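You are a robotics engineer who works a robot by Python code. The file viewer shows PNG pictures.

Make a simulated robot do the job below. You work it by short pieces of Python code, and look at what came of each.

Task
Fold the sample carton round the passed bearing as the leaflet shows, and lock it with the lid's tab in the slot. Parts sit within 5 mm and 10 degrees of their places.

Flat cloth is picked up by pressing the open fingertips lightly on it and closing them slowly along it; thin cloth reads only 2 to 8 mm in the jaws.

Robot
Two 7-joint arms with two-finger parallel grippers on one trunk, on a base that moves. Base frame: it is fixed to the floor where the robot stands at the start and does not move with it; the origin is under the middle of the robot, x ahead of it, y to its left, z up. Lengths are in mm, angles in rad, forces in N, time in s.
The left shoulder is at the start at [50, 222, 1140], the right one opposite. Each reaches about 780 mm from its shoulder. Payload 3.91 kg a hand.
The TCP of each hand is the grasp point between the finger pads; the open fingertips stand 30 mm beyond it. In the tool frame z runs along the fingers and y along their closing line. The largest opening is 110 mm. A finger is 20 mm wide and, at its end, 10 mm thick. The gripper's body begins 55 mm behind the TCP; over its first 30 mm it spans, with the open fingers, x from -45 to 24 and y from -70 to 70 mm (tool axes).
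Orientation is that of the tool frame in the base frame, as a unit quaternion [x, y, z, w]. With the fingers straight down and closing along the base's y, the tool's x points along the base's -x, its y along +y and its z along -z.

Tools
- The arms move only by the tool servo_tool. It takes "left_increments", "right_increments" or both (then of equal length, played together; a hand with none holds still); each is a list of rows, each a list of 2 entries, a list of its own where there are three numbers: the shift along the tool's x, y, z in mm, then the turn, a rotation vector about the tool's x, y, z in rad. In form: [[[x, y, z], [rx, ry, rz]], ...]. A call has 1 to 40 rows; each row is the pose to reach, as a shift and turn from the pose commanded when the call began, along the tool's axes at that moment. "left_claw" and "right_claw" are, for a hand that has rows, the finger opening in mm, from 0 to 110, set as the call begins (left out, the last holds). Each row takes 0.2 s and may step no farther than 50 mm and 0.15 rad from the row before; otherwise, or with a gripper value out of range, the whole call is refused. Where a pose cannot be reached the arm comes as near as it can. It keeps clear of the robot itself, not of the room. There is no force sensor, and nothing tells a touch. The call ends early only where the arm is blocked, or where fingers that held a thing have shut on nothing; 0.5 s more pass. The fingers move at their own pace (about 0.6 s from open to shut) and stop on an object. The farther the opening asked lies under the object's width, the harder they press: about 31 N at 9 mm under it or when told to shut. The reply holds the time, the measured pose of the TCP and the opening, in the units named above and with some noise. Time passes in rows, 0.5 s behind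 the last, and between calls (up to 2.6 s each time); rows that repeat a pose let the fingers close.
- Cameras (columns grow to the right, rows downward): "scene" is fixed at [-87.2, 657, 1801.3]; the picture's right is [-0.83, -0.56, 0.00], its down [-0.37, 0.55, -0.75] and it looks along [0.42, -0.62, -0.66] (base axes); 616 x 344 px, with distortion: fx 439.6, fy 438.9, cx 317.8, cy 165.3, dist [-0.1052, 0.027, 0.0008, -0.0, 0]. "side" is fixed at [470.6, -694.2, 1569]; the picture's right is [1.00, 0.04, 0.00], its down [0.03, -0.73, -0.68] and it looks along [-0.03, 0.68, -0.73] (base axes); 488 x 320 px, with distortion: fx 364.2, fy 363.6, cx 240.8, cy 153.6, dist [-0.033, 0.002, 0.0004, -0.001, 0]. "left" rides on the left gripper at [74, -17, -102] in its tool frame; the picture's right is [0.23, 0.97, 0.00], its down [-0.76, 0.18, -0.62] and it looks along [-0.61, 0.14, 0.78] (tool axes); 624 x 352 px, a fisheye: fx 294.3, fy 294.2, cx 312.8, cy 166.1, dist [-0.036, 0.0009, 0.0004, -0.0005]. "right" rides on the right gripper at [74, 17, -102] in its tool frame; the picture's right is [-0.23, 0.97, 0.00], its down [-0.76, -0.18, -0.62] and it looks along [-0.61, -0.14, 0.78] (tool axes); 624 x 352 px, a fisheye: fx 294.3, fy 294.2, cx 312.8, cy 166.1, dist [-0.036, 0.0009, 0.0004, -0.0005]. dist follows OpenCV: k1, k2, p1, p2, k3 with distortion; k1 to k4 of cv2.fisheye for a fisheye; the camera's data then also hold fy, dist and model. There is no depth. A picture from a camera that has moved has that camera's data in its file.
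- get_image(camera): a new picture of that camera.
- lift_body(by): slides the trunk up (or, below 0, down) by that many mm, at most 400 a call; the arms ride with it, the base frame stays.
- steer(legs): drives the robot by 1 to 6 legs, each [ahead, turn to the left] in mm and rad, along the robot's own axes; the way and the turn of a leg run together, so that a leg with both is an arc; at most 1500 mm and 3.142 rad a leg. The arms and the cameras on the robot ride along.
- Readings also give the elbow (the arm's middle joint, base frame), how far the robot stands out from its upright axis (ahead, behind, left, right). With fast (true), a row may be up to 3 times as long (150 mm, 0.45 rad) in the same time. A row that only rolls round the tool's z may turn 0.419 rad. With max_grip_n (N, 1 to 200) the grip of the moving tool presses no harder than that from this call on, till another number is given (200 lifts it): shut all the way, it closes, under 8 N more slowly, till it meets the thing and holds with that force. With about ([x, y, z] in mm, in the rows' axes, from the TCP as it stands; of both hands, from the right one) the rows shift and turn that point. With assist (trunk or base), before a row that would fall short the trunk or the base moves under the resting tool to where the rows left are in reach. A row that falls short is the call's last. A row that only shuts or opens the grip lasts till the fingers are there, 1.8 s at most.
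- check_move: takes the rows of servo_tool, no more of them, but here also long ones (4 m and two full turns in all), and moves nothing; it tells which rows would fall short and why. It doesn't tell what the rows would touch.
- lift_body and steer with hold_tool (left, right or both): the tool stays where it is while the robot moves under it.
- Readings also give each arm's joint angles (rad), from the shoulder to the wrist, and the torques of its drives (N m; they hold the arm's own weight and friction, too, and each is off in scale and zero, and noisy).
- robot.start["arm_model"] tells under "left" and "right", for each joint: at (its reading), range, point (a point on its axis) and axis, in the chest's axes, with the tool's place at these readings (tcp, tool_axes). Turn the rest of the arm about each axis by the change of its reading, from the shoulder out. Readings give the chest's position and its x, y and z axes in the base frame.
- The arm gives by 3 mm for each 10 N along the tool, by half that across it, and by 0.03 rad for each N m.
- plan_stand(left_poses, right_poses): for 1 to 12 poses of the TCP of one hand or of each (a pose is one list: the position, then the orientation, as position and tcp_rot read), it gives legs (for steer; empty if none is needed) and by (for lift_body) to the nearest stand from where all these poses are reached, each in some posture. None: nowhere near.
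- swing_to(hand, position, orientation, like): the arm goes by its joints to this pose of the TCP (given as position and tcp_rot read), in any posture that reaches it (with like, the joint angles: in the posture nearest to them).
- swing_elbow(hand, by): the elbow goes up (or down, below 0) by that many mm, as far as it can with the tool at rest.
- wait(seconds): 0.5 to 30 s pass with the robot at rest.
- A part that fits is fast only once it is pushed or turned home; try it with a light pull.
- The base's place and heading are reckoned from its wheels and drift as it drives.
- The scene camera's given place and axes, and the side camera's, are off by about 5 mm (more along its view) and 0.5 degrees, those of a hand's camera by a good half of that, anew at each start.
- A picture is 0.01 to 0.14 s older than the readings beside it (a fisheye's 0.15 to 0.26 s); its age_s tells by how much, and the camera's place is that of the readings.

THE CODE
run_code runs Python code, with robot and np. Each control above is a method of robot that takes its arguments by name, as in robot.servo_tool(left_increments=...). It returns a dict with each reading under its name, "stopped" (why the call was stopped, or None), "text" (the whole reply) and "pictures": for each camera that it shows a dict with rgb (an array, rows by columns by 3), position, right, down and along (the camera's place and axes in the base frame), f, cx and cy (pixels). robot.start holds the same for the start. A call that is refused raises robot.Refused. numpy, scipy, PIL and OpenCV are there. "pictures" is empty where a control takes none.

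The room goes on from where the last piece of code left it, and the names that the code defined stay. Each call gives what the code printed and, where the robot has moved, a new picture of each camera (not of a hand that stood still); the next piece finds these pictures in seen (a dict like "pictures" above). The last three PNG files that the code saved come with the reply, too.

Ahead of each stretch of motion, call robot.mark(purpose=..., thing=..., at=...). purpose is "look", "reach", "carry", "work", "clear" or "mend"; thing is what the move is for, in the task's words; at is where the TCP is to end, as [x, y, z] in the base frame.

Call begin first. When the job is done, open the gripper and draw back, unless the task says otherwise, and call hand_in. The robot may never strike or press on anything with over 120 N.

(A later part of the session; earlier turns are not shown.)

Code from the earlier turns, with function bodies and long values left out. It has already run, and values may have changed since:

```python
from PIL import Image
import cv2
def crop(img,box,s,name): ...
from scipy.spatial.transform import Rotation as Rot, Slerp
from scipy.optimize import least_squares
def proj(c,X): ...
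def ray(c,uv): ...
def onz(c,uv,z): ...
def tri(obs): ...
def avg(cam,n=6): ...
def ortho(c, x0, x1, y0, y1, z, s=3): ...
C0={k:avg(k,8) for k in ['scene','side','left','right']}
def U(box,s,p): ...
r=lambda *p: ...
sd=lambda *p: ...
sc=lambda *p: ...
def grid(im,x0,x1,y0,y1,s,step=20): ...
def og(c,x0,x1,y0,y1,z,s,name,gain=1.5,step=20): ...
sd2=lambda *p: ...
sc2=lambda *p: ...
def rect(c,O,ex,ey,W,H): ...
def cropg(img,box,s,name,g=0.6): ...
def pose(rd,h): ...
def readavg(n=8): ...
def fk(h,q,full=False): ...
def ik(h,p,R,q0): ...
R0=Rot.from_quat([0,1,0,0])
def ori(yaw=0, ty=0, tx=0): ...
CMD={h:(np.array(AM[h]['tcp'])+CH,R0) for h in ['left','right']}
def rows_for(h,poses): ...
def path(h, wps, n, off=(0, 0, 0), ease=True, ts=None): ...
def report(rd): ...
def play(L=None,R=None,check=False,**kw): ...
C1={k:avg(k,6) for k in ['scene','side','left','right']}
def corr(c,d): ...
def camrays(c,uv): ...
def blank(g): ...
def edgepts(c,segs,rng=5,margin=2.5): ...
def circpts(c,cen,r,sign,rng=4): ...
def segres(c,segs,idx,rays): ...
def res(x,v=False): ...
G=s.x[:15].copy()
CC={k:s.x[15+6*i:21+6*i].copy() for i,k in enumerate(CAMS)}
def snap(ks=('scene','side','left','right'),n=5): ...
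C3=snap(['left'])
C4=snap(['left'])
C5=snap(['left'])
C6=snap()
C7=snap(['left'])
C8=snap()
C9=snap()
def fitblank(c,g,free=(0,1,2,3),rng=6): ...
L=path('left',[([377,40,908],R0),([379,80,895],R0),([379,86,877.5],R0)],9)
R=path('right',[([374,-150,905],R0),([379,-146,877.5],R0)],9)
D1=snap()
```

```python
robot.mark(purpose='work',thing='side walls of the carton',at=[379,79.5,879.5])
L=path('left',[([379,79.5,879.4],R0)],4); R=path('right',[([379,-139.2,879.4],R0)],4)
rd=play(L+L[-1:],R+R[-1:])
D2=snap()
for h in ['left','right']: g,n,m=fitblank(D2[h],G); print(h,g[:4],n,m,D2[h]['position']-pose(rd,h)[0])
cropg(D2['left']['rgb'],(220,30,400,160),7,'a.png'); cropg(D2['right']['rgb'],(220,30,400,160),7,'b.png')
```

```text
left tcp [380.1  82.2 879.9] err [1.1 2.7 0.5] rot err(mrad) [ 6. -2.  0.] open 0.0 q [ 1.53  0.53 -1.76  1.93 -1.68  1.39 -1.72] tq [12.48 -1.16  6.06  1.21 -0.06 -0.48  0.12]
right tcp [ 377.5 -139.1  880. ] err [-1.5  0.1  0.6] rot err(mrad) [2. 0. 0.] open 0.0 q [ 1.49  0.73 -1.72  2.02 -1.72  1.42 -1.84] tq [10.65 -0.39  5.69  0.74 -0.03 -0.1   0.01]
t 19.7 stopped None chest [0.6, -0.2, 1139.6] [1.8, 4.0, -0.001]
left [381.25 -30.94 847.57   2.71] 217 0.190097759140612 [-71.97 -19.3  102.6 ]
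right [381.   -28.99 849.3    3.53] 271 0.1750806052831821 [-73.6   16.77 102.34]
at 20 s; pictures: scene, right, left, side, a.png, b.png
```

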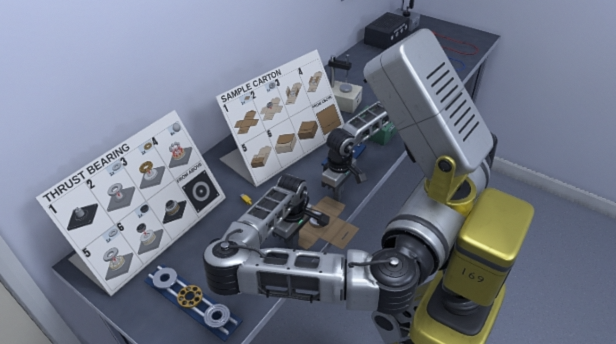

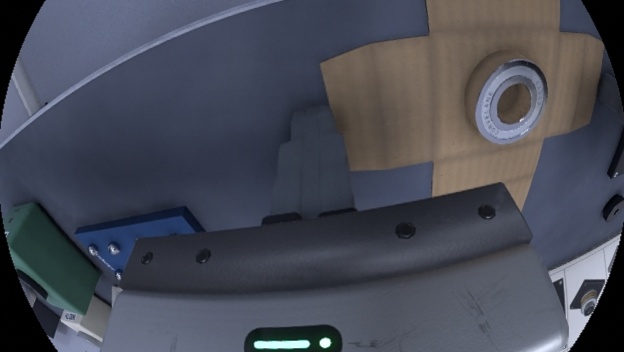

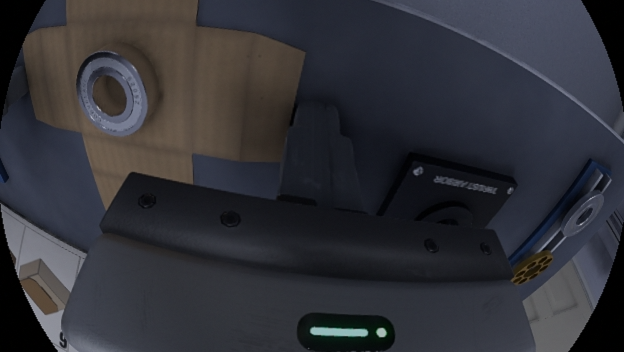

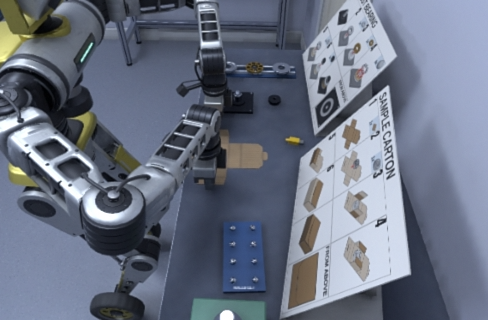

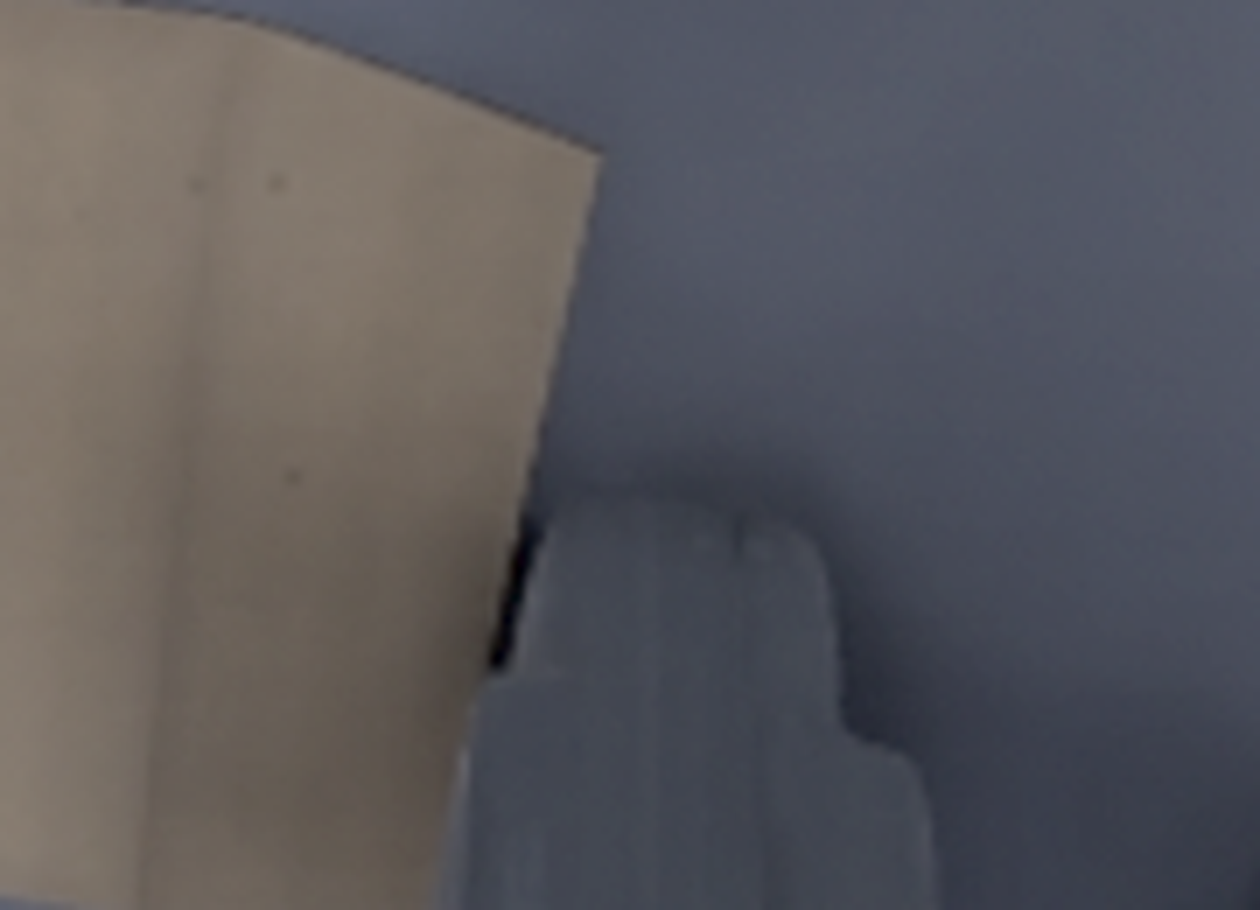

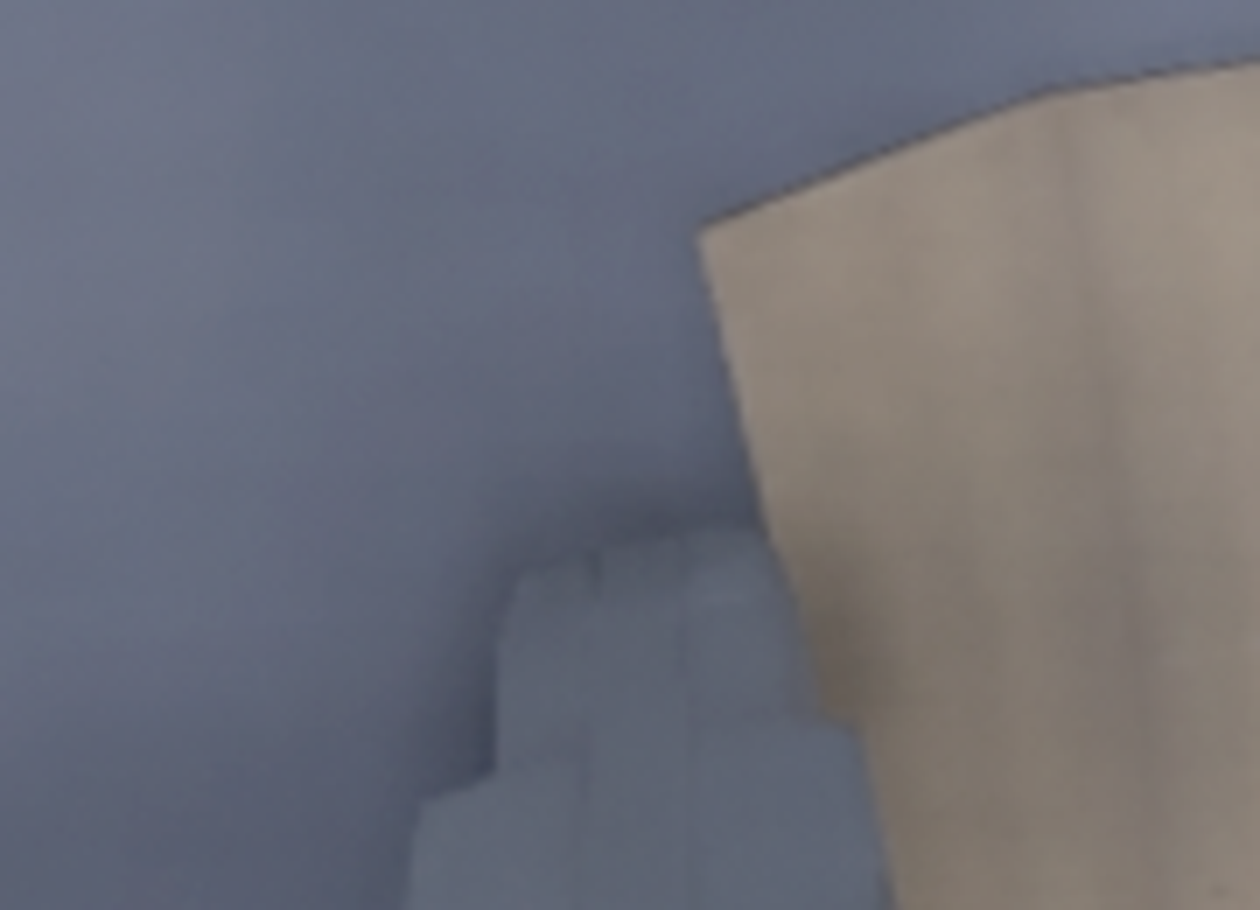

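```python
rd=robot.wait(seconds=1.0); report(rd)
D3=snap()
for h in ['left','right']: g,n,m=fitblank(D3[h],G); print(h,g[:4],n,m,D3[h]['position']-pose(rd,h)[0])
cropg(D3['left']['rgb'],(220,30,400,160),7,'a.png'); cropg(D3['right']['rgb'],(220,30,400,160),7,'b.png')
```

```text
left tcp [380.1  82.  879.8] err [1.1 2.5 0.4] rot err(mrad) [ 4. -2.  0.] open 0.0 q [ 1.53  0.53 -1.76  1.93 -1.68  1.39 -1.72] tq [12.57 -0.88  6.07  1.38  0.   -0.46  0.07]
right tcp [ 377.5 -139.1  880.1] err [-1.5  0.1  0.7] rot err(mrad) [2. 0. 0.] open 0.0 q [ 1.49  0.73 -1.72  2.02 -1.72  1.42 -1.84] tq [11.16  0.31  5.62  0.64  0.04 -0.17 -0.01]
t 20.7 stopped None chest [0.6, -0.2, 1139.6] [1.8, 4.0, -0.001]
left [381.18 -29.44 847.62   2.16] 216 0.17328752469561626 [-72.07 -19.3  102.7 ]
right [380.96 -29.36 849.4    3.01] 259 0.16925308834776676 [-73.6   16.77 102.24]
at 21 s; pictures: scene, side, a.png, b.png
```

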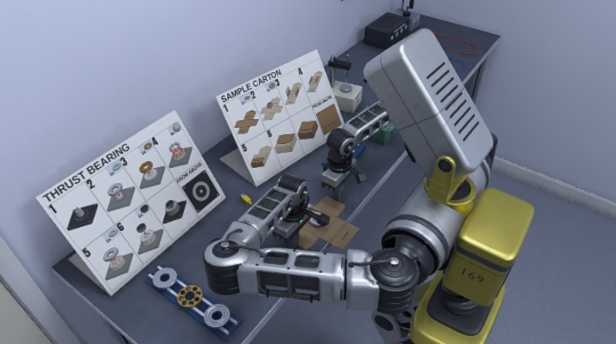

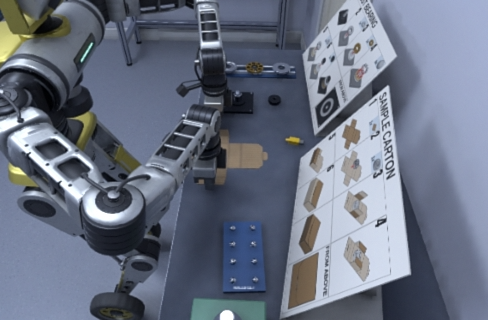

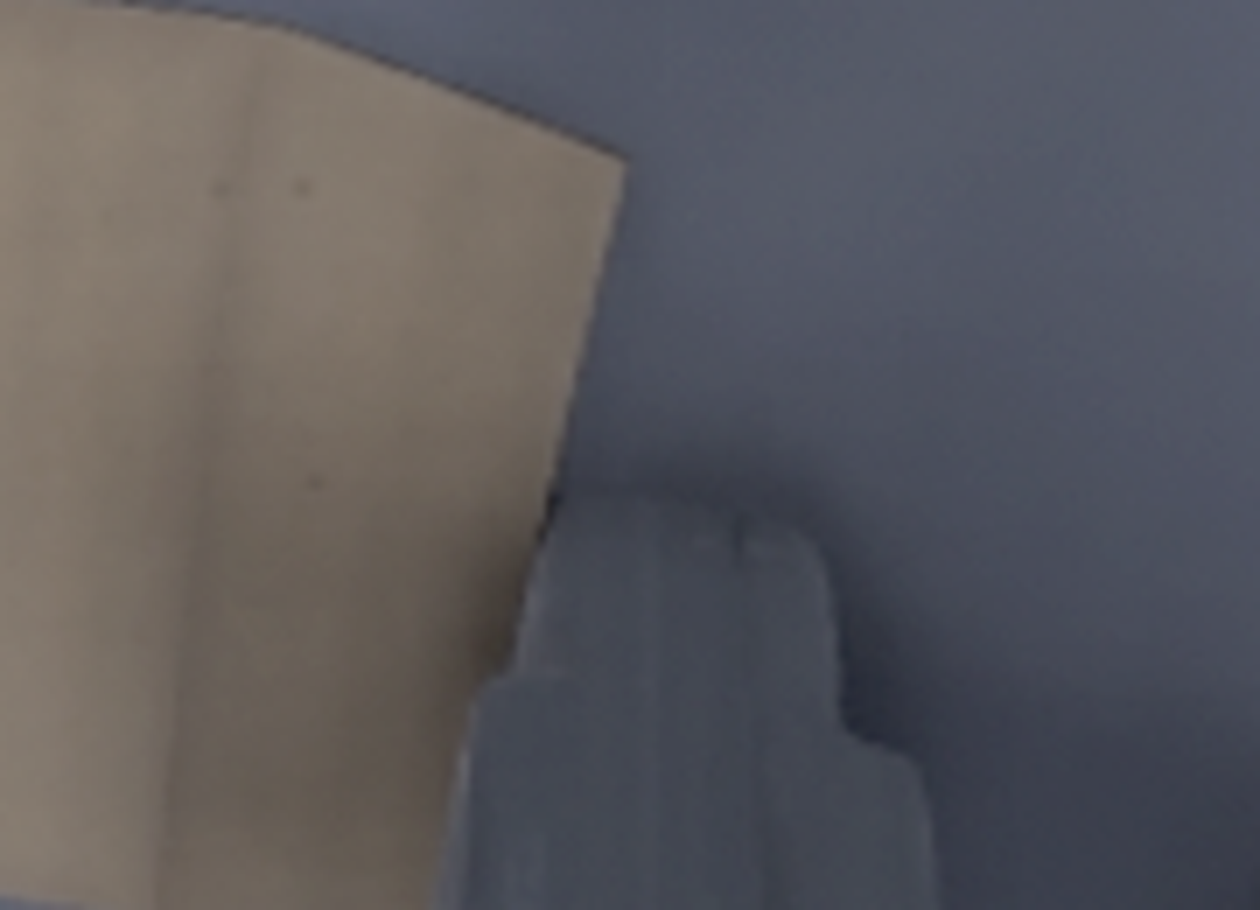

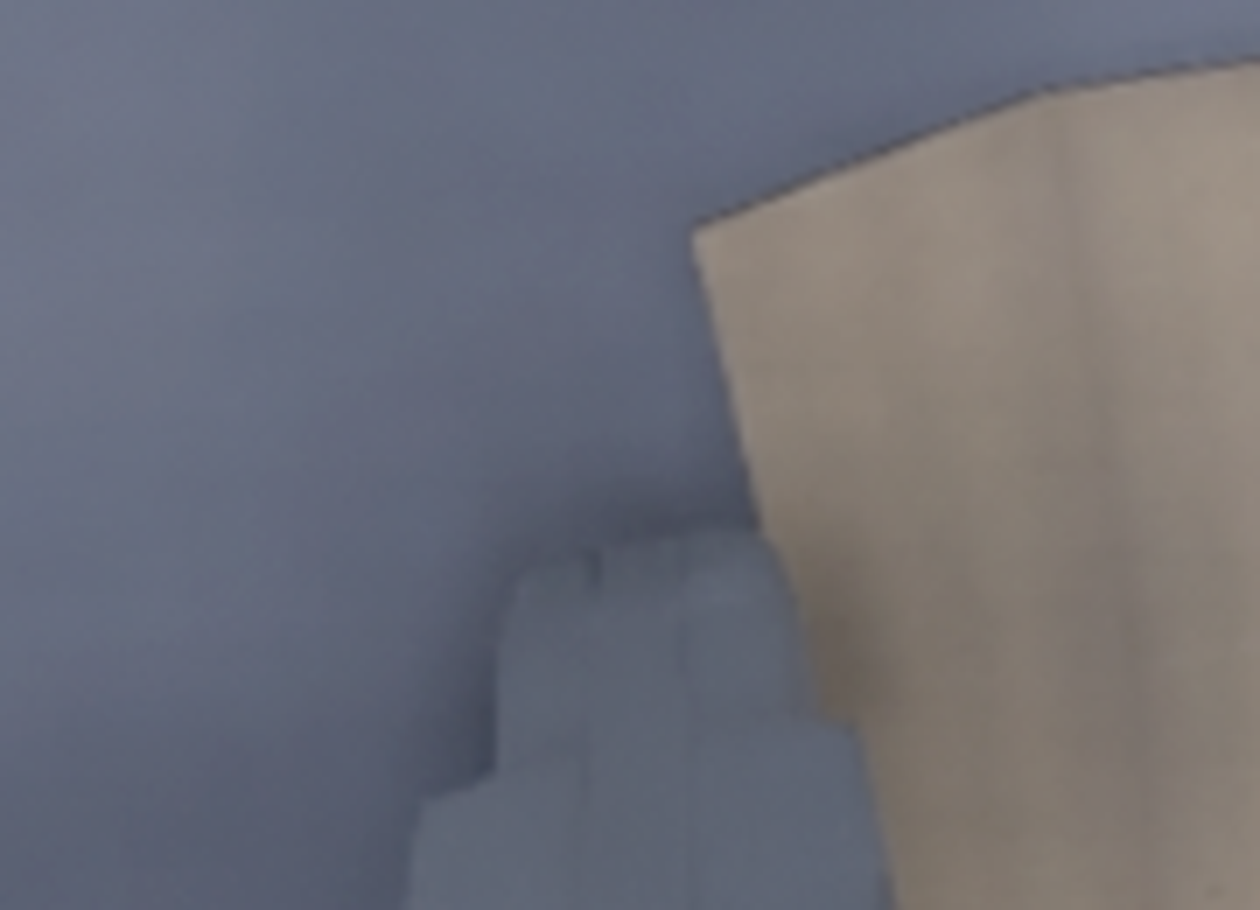

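```python
L=path('left',[([379,78,879.4],R0)],3); R=path('right',[([379,-136.7,879.4],R0)],3)
rd=play(L+L[-1:],R+R[-1:])
D4=snap(['left','right'])
for h in ['left','right']: g,n,m=fitblank(D4[h],G); print(h,g[:4],n,m,D4[h]['position']-pose(rd,h)[0])
cropg(D4['left']['rgb'],(220,30,400,160),6,'a.png'); cropg(D4['right']['rgb'],(220,30,400,160),6,'b.png')
```

```text
left tcp [379.3  79.7 880.4] err [0.3 1.7 1. ] rot err(mrad) [ 8. -2.  4.] open 0.0 q [ 1.53  0.53 -1.76  1.93 -1.68  1.39 -1.72] tq [13.57 -1.66  7.01  1.33  0.03 -0.71  0.07]
right tcp [ 380.1 -137.1  880.5] err [ 1.1 -0.4  1.1] rot err(mrad) [-4.  2.  0.] open 0.0 q [ 1.49  0.73 -1.72  2.01 -1.71  1.42 -1.84] tq [11.16 -1.7   5.99  0.77  0.04 -0.69  0.06]
t 21.6 stopped None chest [0.6, -0.3, 1139.6] [1.8, 4.0, -0.001]
left [382.82 -29.4  847.59   5.19] 216 0.252637967662562 [-70.57 -18.9  102.69]
right [380.17 -28.45 849.99   7.14] 259 0.16544670365044215 [-76.31  16.17 102.45]
at 22 s; pictures: scene, side, a.png, b.png
```

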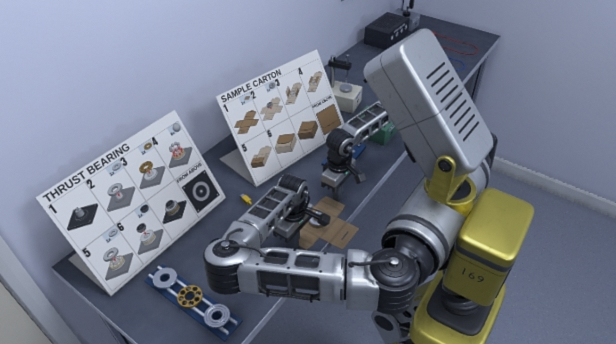

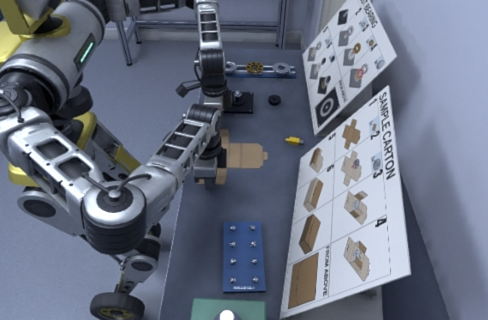

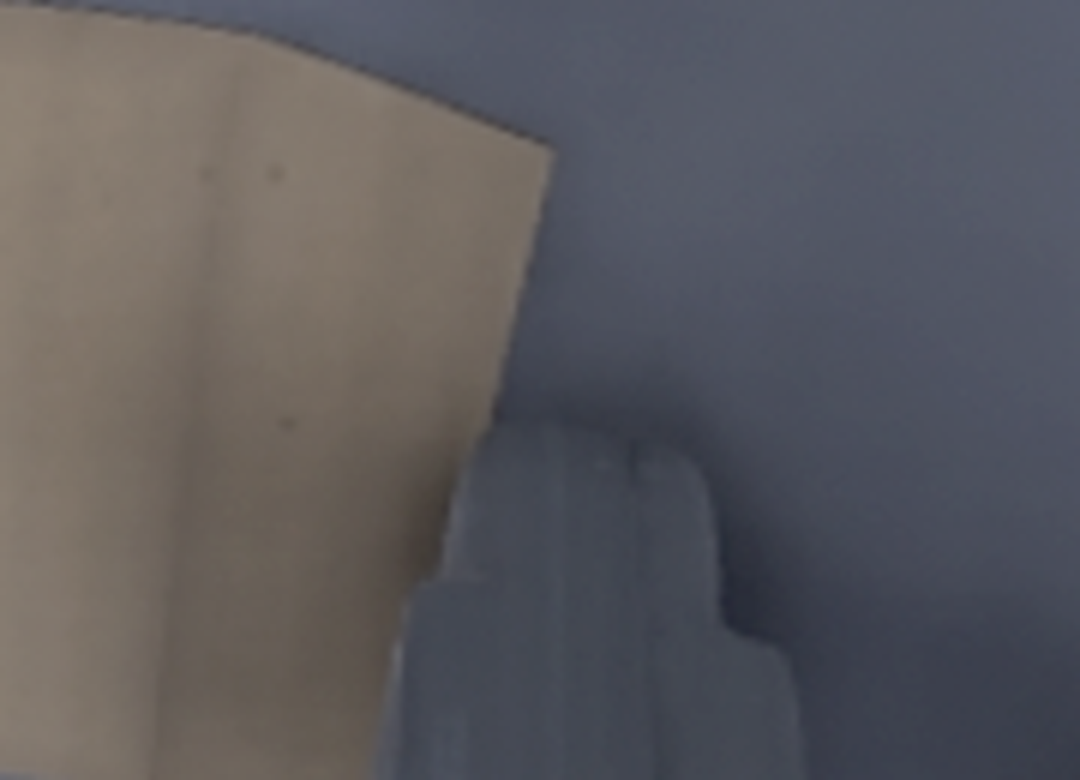

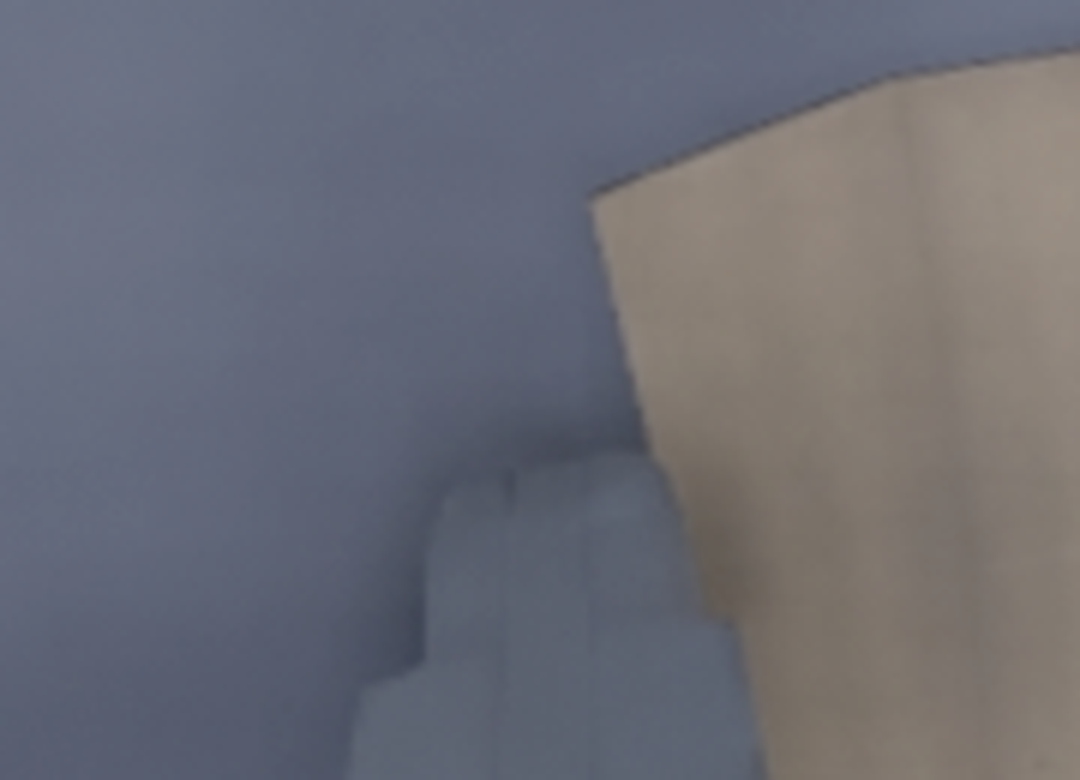

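```python
SG={'left':1,'right':-1}
def tipoff(h): return np.array([0,-SG[h]*9.5,29.5])
def arc(h,psis):
    p0=CMD[h][0]+CMD[h][1].apply(tipoff(h)); sg=SG[h]; hinge=p0-np.array([0,sg*55.3,0]); out=[]
    for ps in psis:
        r=55.3-1.2*min(1,ps/15); a=np.radians(ps); R=ori(0,sg*ps*.62)
        out.append((hinge+np.array([0,sg*r*np.cos(a),r*np.sin(a)])-R.apply(tipoff(h)),R))
    return out
ps=[1.5,4,8,13,19,25,31,35,37,37.5]
rd=play(arc('left',ps),arc('right',ps))
D5=snap()
cropg(D5['left']['rgb'],(0,0,400,230),3,'a.png'); cropg(D5['right']['rgb'],(224,0,624,230),3,'b.png')
```

```text
left tcp [378.9  77.  905.8] err [-0.1   0.51 -0.39] rot err(mrad) [ 5. -1.  4.] open 0.0 q [ 1.44  0.78 -1.62  2.04 -1.59  1.1  -1.91] tq [13.13  0.3   6.44  1.47  0.04 -0.07  0.04]
right tcp [ 377.5 -134.4  907.3] err [-1.5   0.79  1.11] rot err(mrad) [-1. -2. -2.] open 0.0 q [ 1.39  0.97 -1.57  2.07 -1.54  1.13 -2.09] tq [ 9.99  0.12  5.47  0.87  0.07 -0.27  0.04]
t 24.0 stopped None chest [0.8, -0.3, 1139.6] [1.8, 4.0, -0.001]
at 24 s; pictures: scene, right, left, side, a.png, b.png
```

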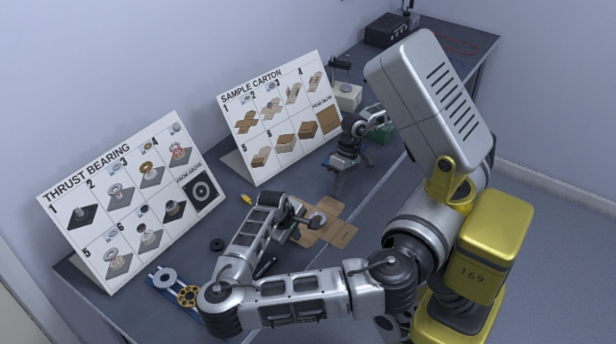

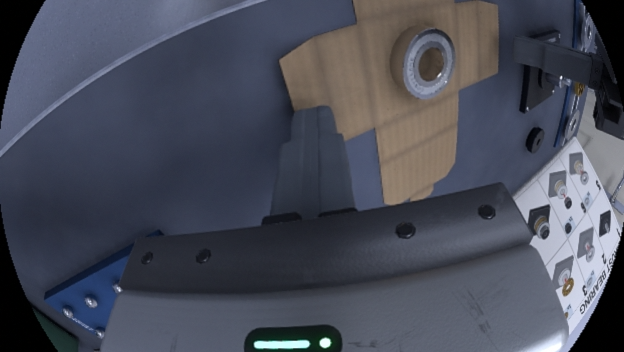

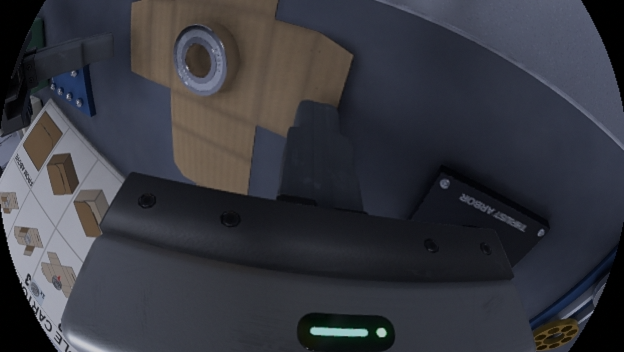

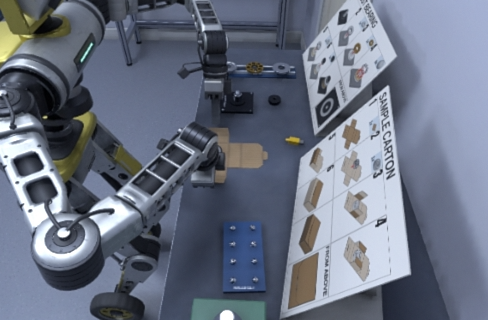

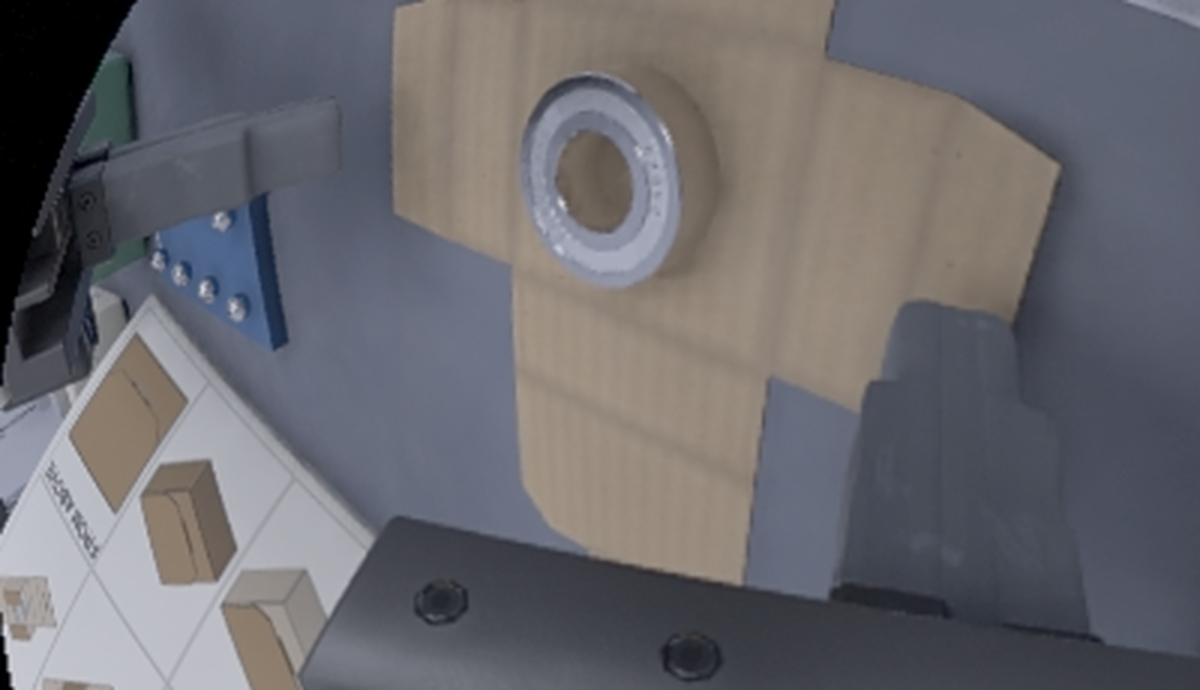

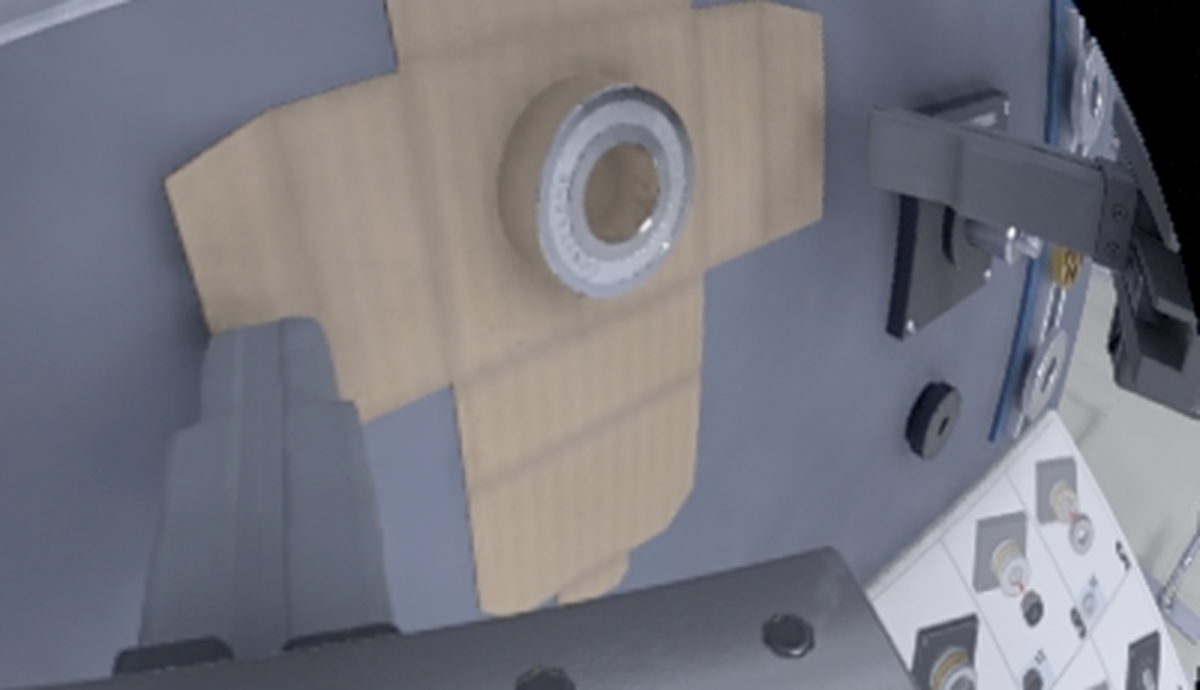

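```python
DIM=dict(hx=39.6,hy=45.1,b=38.3,sw=31.4,sf=23.8,bf=33.5,fw=32.2,ff=41.6,sl=21.5,bw=34.0,ll=58.3,tl=13.0,wt=15.1,wc=32.9,ch=11.8,w=45.1)
ST=dict(x=380.5,y=-29.3,z=848.6,yaw=0.2,Lw=0,Lf=0,Rw=0,Rf=0,Fw=0,Ff=0,Bw=0,Bl=0,Bt=0,roll=0,pitch=0)
def carton(S,D=None):
    D=D or DIM; D={k:S.get(k,v) for k,v in D.items()}; P={}
    def chain(o,u,v,items):
        o=np.array(o,float);u=np.array(u,float);v=np.array(v,float);a=0
        for nm,ang,Ln,polys in items:
            a+=np.radians(ang); d=u*np.cos(a)+np.array([0,0,np.sin(a)])
            for j,poly in enumerate(polys): P[nm+('' if j==0 else str(j))]=np.array([o+d*s+v*t for s,t in poly])
            o=o+d*Ln
    rc=lambda L,w,w2=None:[(0,-w),(L,-(w2 or w)),(L,(w2 or w)),(0,w)]
    hx,hy,w=D['hx'],D['hy'],D['w']
    P['base']=np.array([[-hx,-hy,0],[hx,-hy,0],[hx,hy,0],[-hx,hy,0.]])
    for n,sg in [('L',1),('R',-1)]:
        chain([0,sg*hy,0],[0,sg,0],[1,0,0],[(n+'w',S[n+'w'],D['sw'],[rc(D['sw'],D['b'])]),(n+'f',S[n+'f'],D['sf'],[rc(D['sf'],D['b'],D['bf'])])])
    sl=D['sl']
    chain([-hx,0,0],[-1,0,0],[0,1,0],[('Fw',S['Fw'],D['fw'],[rc(D['fw'],w)]),('Ff',S['Ff'],D['ff'],[rc(D['ff'],w),[(sl-2,-16.5),(sl+2,-16.5),(sl+2,16.5),(sl-2,16.5)]])])
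    ll,ch,wc,wt,tl=D['ll'],D['ch'],D['wc'],D['wt'],D['tl']
    chain([hx,0,0],[1,0,0],[0,1,0],[('Bw',S['Bw'],D['bw'],[rc(D['bw'],w)]),('Bl',S['Bl'],ll,[[(0,-w),(ll-ch,-w),(ll,-wc),(ll,wc),(ll-ch,w),(0,w)]]),('Bt',S['Bt'],tl,[[(0,-wt),(tl-4,-wt),(tl,-wt+4),(tl,wt-4),(tl-4,wt),(0,wt)]])])
    R=Rot.from_euler('xyz',[S['roll'],S['pitch'],S['yaw']],degrees=True); o=np.array([S['x'],S['y'],S['z']])
    return {k:R.apply(v)+o for k,v in P.items()}
def overlay(c,S,box,s,name,g=.6,extra=None):
    im=Image.fromarray((255*(c['rgb']/255.)**g).astype(np.uint8)).crop(box); im=np.array(im.resize((im.width*s,im.height*s),Image.LANCZOS))
    polys=list(carton(S).values())+(extra or [])
    for p in polys:
        for A,B in zip(p,np.roll(p,-1,0)):
            uv=(proj(c,A+np.linspace(0,1,max(3,int(np.linalg.norm(B-A)/2.5)))[:,None]*(B-A))+.5-box[:2])*s
            for u in uv: cv2.circle(im,(int(u[0]),int(u[1])),1,(255,0,0),-1)
    Image.fromarray(im).save(name)
def allsegs(S): return np.array([(A,B) for p in carton(S).values() for A,B in zip(p,np.roll(p,-1,0))])
def fitS(cs,S,free,rng=5,its=2,sig=(1.2,1.2,1.2,3,3,3)):
    S=dict(S); dv=np.zeros((len(cs),6))
    for k in free:
        if k not in S: S[k]=DIM[k]
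    for it in range(its):
        E=[]
        for c,d in zip(cs,dv):
            e=edgepts(corr(c,d),allsegs(S),rng if it==0 else 3); E.append((np.array([i for i,u in e],int),camrays(c,[u for i,u in e]).reshape(-1,3)))
        x00=np.array([S[k] for k in free],float)
        def f(x):
            S2=dict(S,**dict(zip(free,x))); sg=allsegs(S2); dd=x[len(free):].reshape(-1,6)
            return np.concatenate([segres(corr(c,d),sg,*e)/.4 for c,d,e in zip(cs,dd,E)]+[(dd/sig).ravel(),(x[:len(free)]-x00)/30])
        s=least_squares(f,np.r_[x00,dv.ravel()],loss='cauchy',f_scale=2.5 if it==0 else 1.2)
        S.update(zip(free,s.x)); dv=s.x[len(free):].reshape(-1,6)
    print({k:round(float(S[k]),1) for k in free},[len(e[0]) for e in E],'med px',round(np.median(abs(s.fun))*.4,2)); print(dv)
    return S,[corr(c,d) for c,d in zip(cs,dv)]
S3,_=fitS([D3['left'],D3['right']],ST,['x','y','z','yaw','Lw','Lf','Rw','Rf'])
S4,_=fitS([D4['left'],D4['right']],ST,['x','y','z','yaw','Lw','Lf','Rw','Rf'])
S5,cs=fitS([D5['left'],D5['right']],ST,['x','y','z','yaw','Lw','Lf','Rw','Rf'])
overlay(cs[0],S5,(100,0,400,210),4,'a.png')
```

```text
{'x': 380.8, 'y': -29.8, 'z': 848.5, 'yaw': 0.1, 'Lw': 0.1, 'Lf': 0.3, 'Rw': 0.5, 'Rf': -0.3} [215, 274] med px 0.14
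[[ 0.46  0.31 -0.44  1.7  -4.07 -1.6 ]
 [-0.39 -0.16  0.6   2.74 -0.43 -0.26]]
{'x': 381.6, 'y': -29.3, 'z': 848.7, 'yaw': 0.3, 'Lw': 0.2, 'Lf': 0.1, 'Rw': 0.5, 'Rf': -0.5} [218, 266] med px 0.13
[[ 1.39 -0.41 -0.65  0.57 -6.68 -2.76]
 [-0.39  0.72  1.85  2.1  -1.28  0.82]]
{'x': 377.8, 'y': -25.7, 'z': 846.2, 'yaw': -0.1, 'Lw': 0.5, 'Lf': 15.0, 'Rw': 6.0, 'Rf': -0.2} [213, 242] med px 0.17
[[ 5.75 -0.04  0.26  5.55 -5.96 -3.03]
 [-0.09  0.24 -0.36  8.5  -8.83 -0.35]]
at 24 s; pictures: a.png
```

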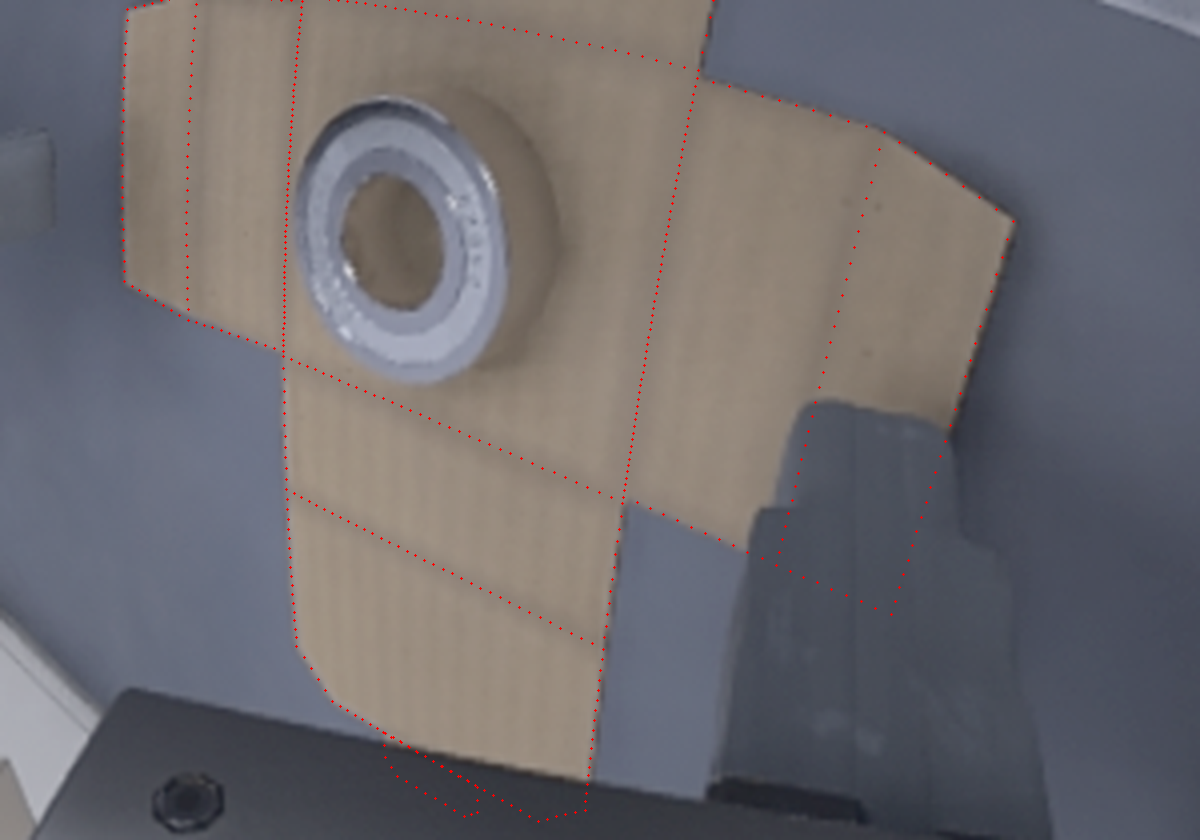

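```python
print(tri([(C4['left'],np.array([568,121.])),(corr(C1['right'],CC['right']),np.array([608,124.])),(C6['left'],np.array([536,251.]))]))
cropg(C4['left']['rgb'],(420,0,624,200),5,'a.png'); cropg(C6['left']['rgb'],(450,160,610,280),6,'b.png')
cropg(C6['right']['rgb'],(340,0,624,220),4,'c.png')
```

```text
(array([436.8 , 193.12, 889.95]), [array([-2.8,  0.5]), array([-0.8, -1.3]), array([1.9, 2.2])])
at 24 s; pictures: a.png, b.png, c.png
```

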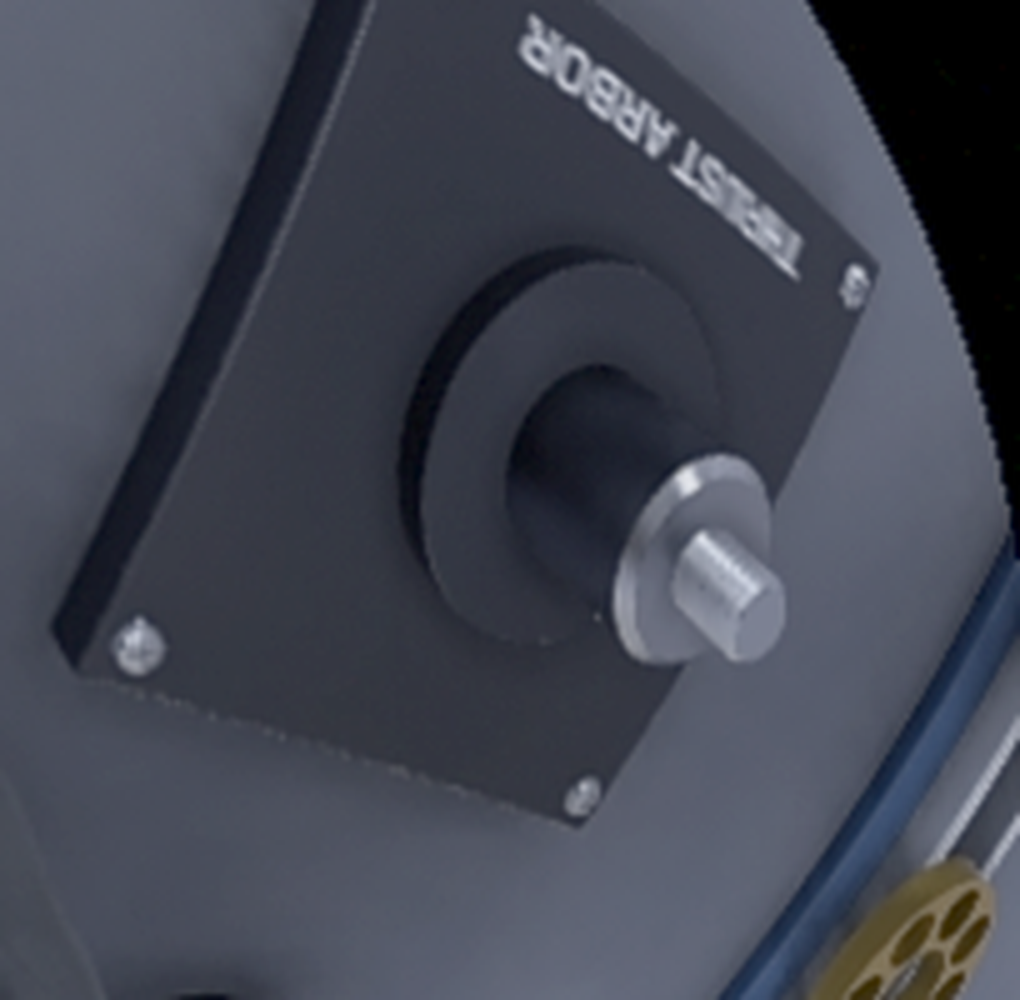

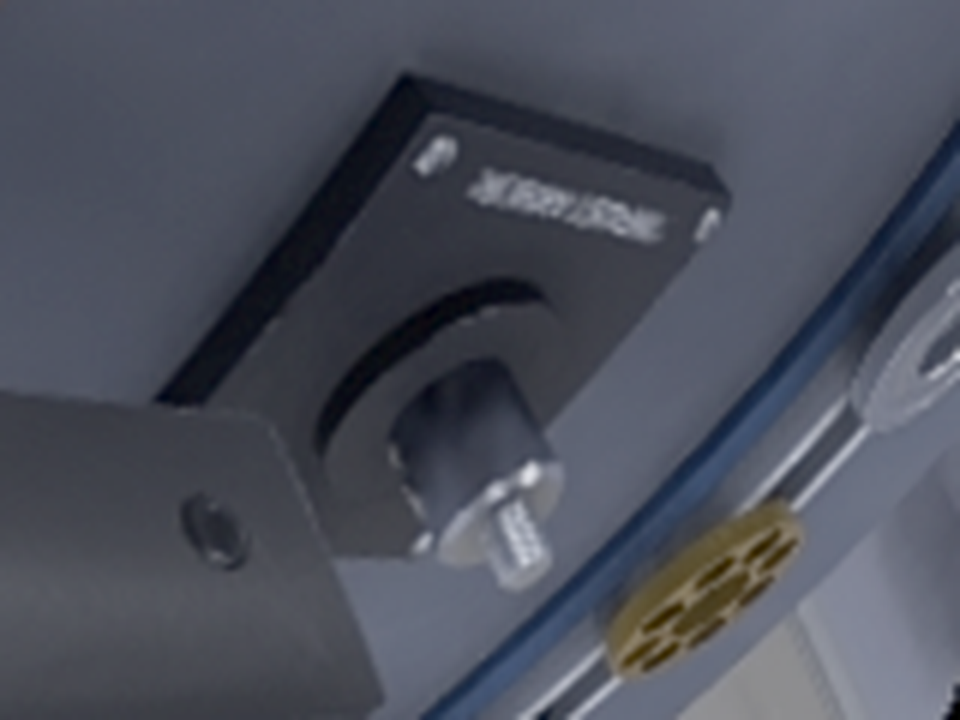

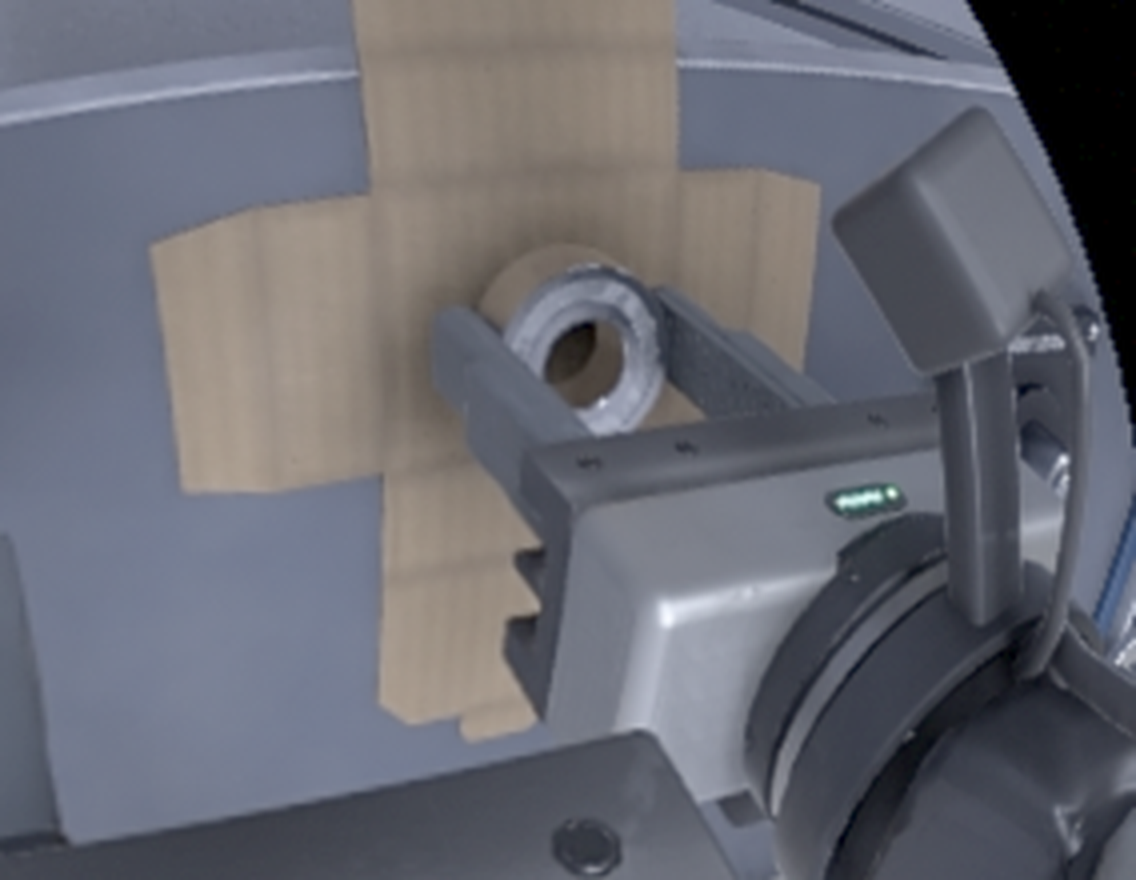

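```python
robot.mark(purpose='mend',thing='side walls of the carton',at=[379,85,881])
YC=-26.2; XC=379.5; ZT=850.0
def corner(h): return np.array([0,-SG[h]*9.5,30.])
def sp(h,s,z,lean): return ([XC,YC+SG[h]*s,ZT+z],ori(0,SG[h]*lean))
Ps={h:path(h,[sp(h,103,19,12),sp(h,104,5,5),sp(h,100,1.8,4)],7,off=corner(h)) for h in SG}
rd=play(Ps['left']+Ps['left'][-1:],Ps['right']+Ps['right'][-1:])
D6=snap(['left','right'])
S6,cs=fitS([D6['left'],D6['right']],dict(S5,x=380,z=848.5),['x','y','z','yaw','Lw','Lf','Rw','Rf'])
overlay(cs[0],S6,(0,0,400,210),3,'a.png'); overlay(cs[1],S6,(224,0,624,210),3,'b.png')
```

```text
left tcp [380.1  84.4 881.2] err [ 0.6  -0.97  0.14] rot err(mrad) [ 2. -2.  6.] open 0.0 q [ 1.52  0.59 -1.75  1.96 -1.68  1.33 -1.76] tq [13.08  0.68  6.38  1.33 -0.13  0.06  0.  ]
right tcp [ 380.5 -137.8  881.2] err [ 1.   -0.03  0.14] rot err(mrad) [ 0.  0. -4.] open 0.0 q [ 1.45  0.78 -1.68  2.02 -1.71  1.38 -1.88] tq [10.16 -0.23  5.43  0.57  0.04 -0.36 -0.03]
t 25.9 stopped None chest [0.7, -0.4, 1139.9] [1.8, 4.0, -0.001]
{'x': 379.9, 'y': -26.2, 'z': 847.7, 'yaw': 0.2, 'Lw': 0.7, 'Lf': 13.7, 'Rw': 0.5, 'Rf': 8.6} [208, 266] med px 0.1
[[ 0.61  0.15 -0.77  3.11 -2.76 -1.21]
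 [-0.46  0.07  1.04  2.87 -0.97 -0.34]]
at 26 s; pictures: scene, right, left, side, a.png, b.png
```

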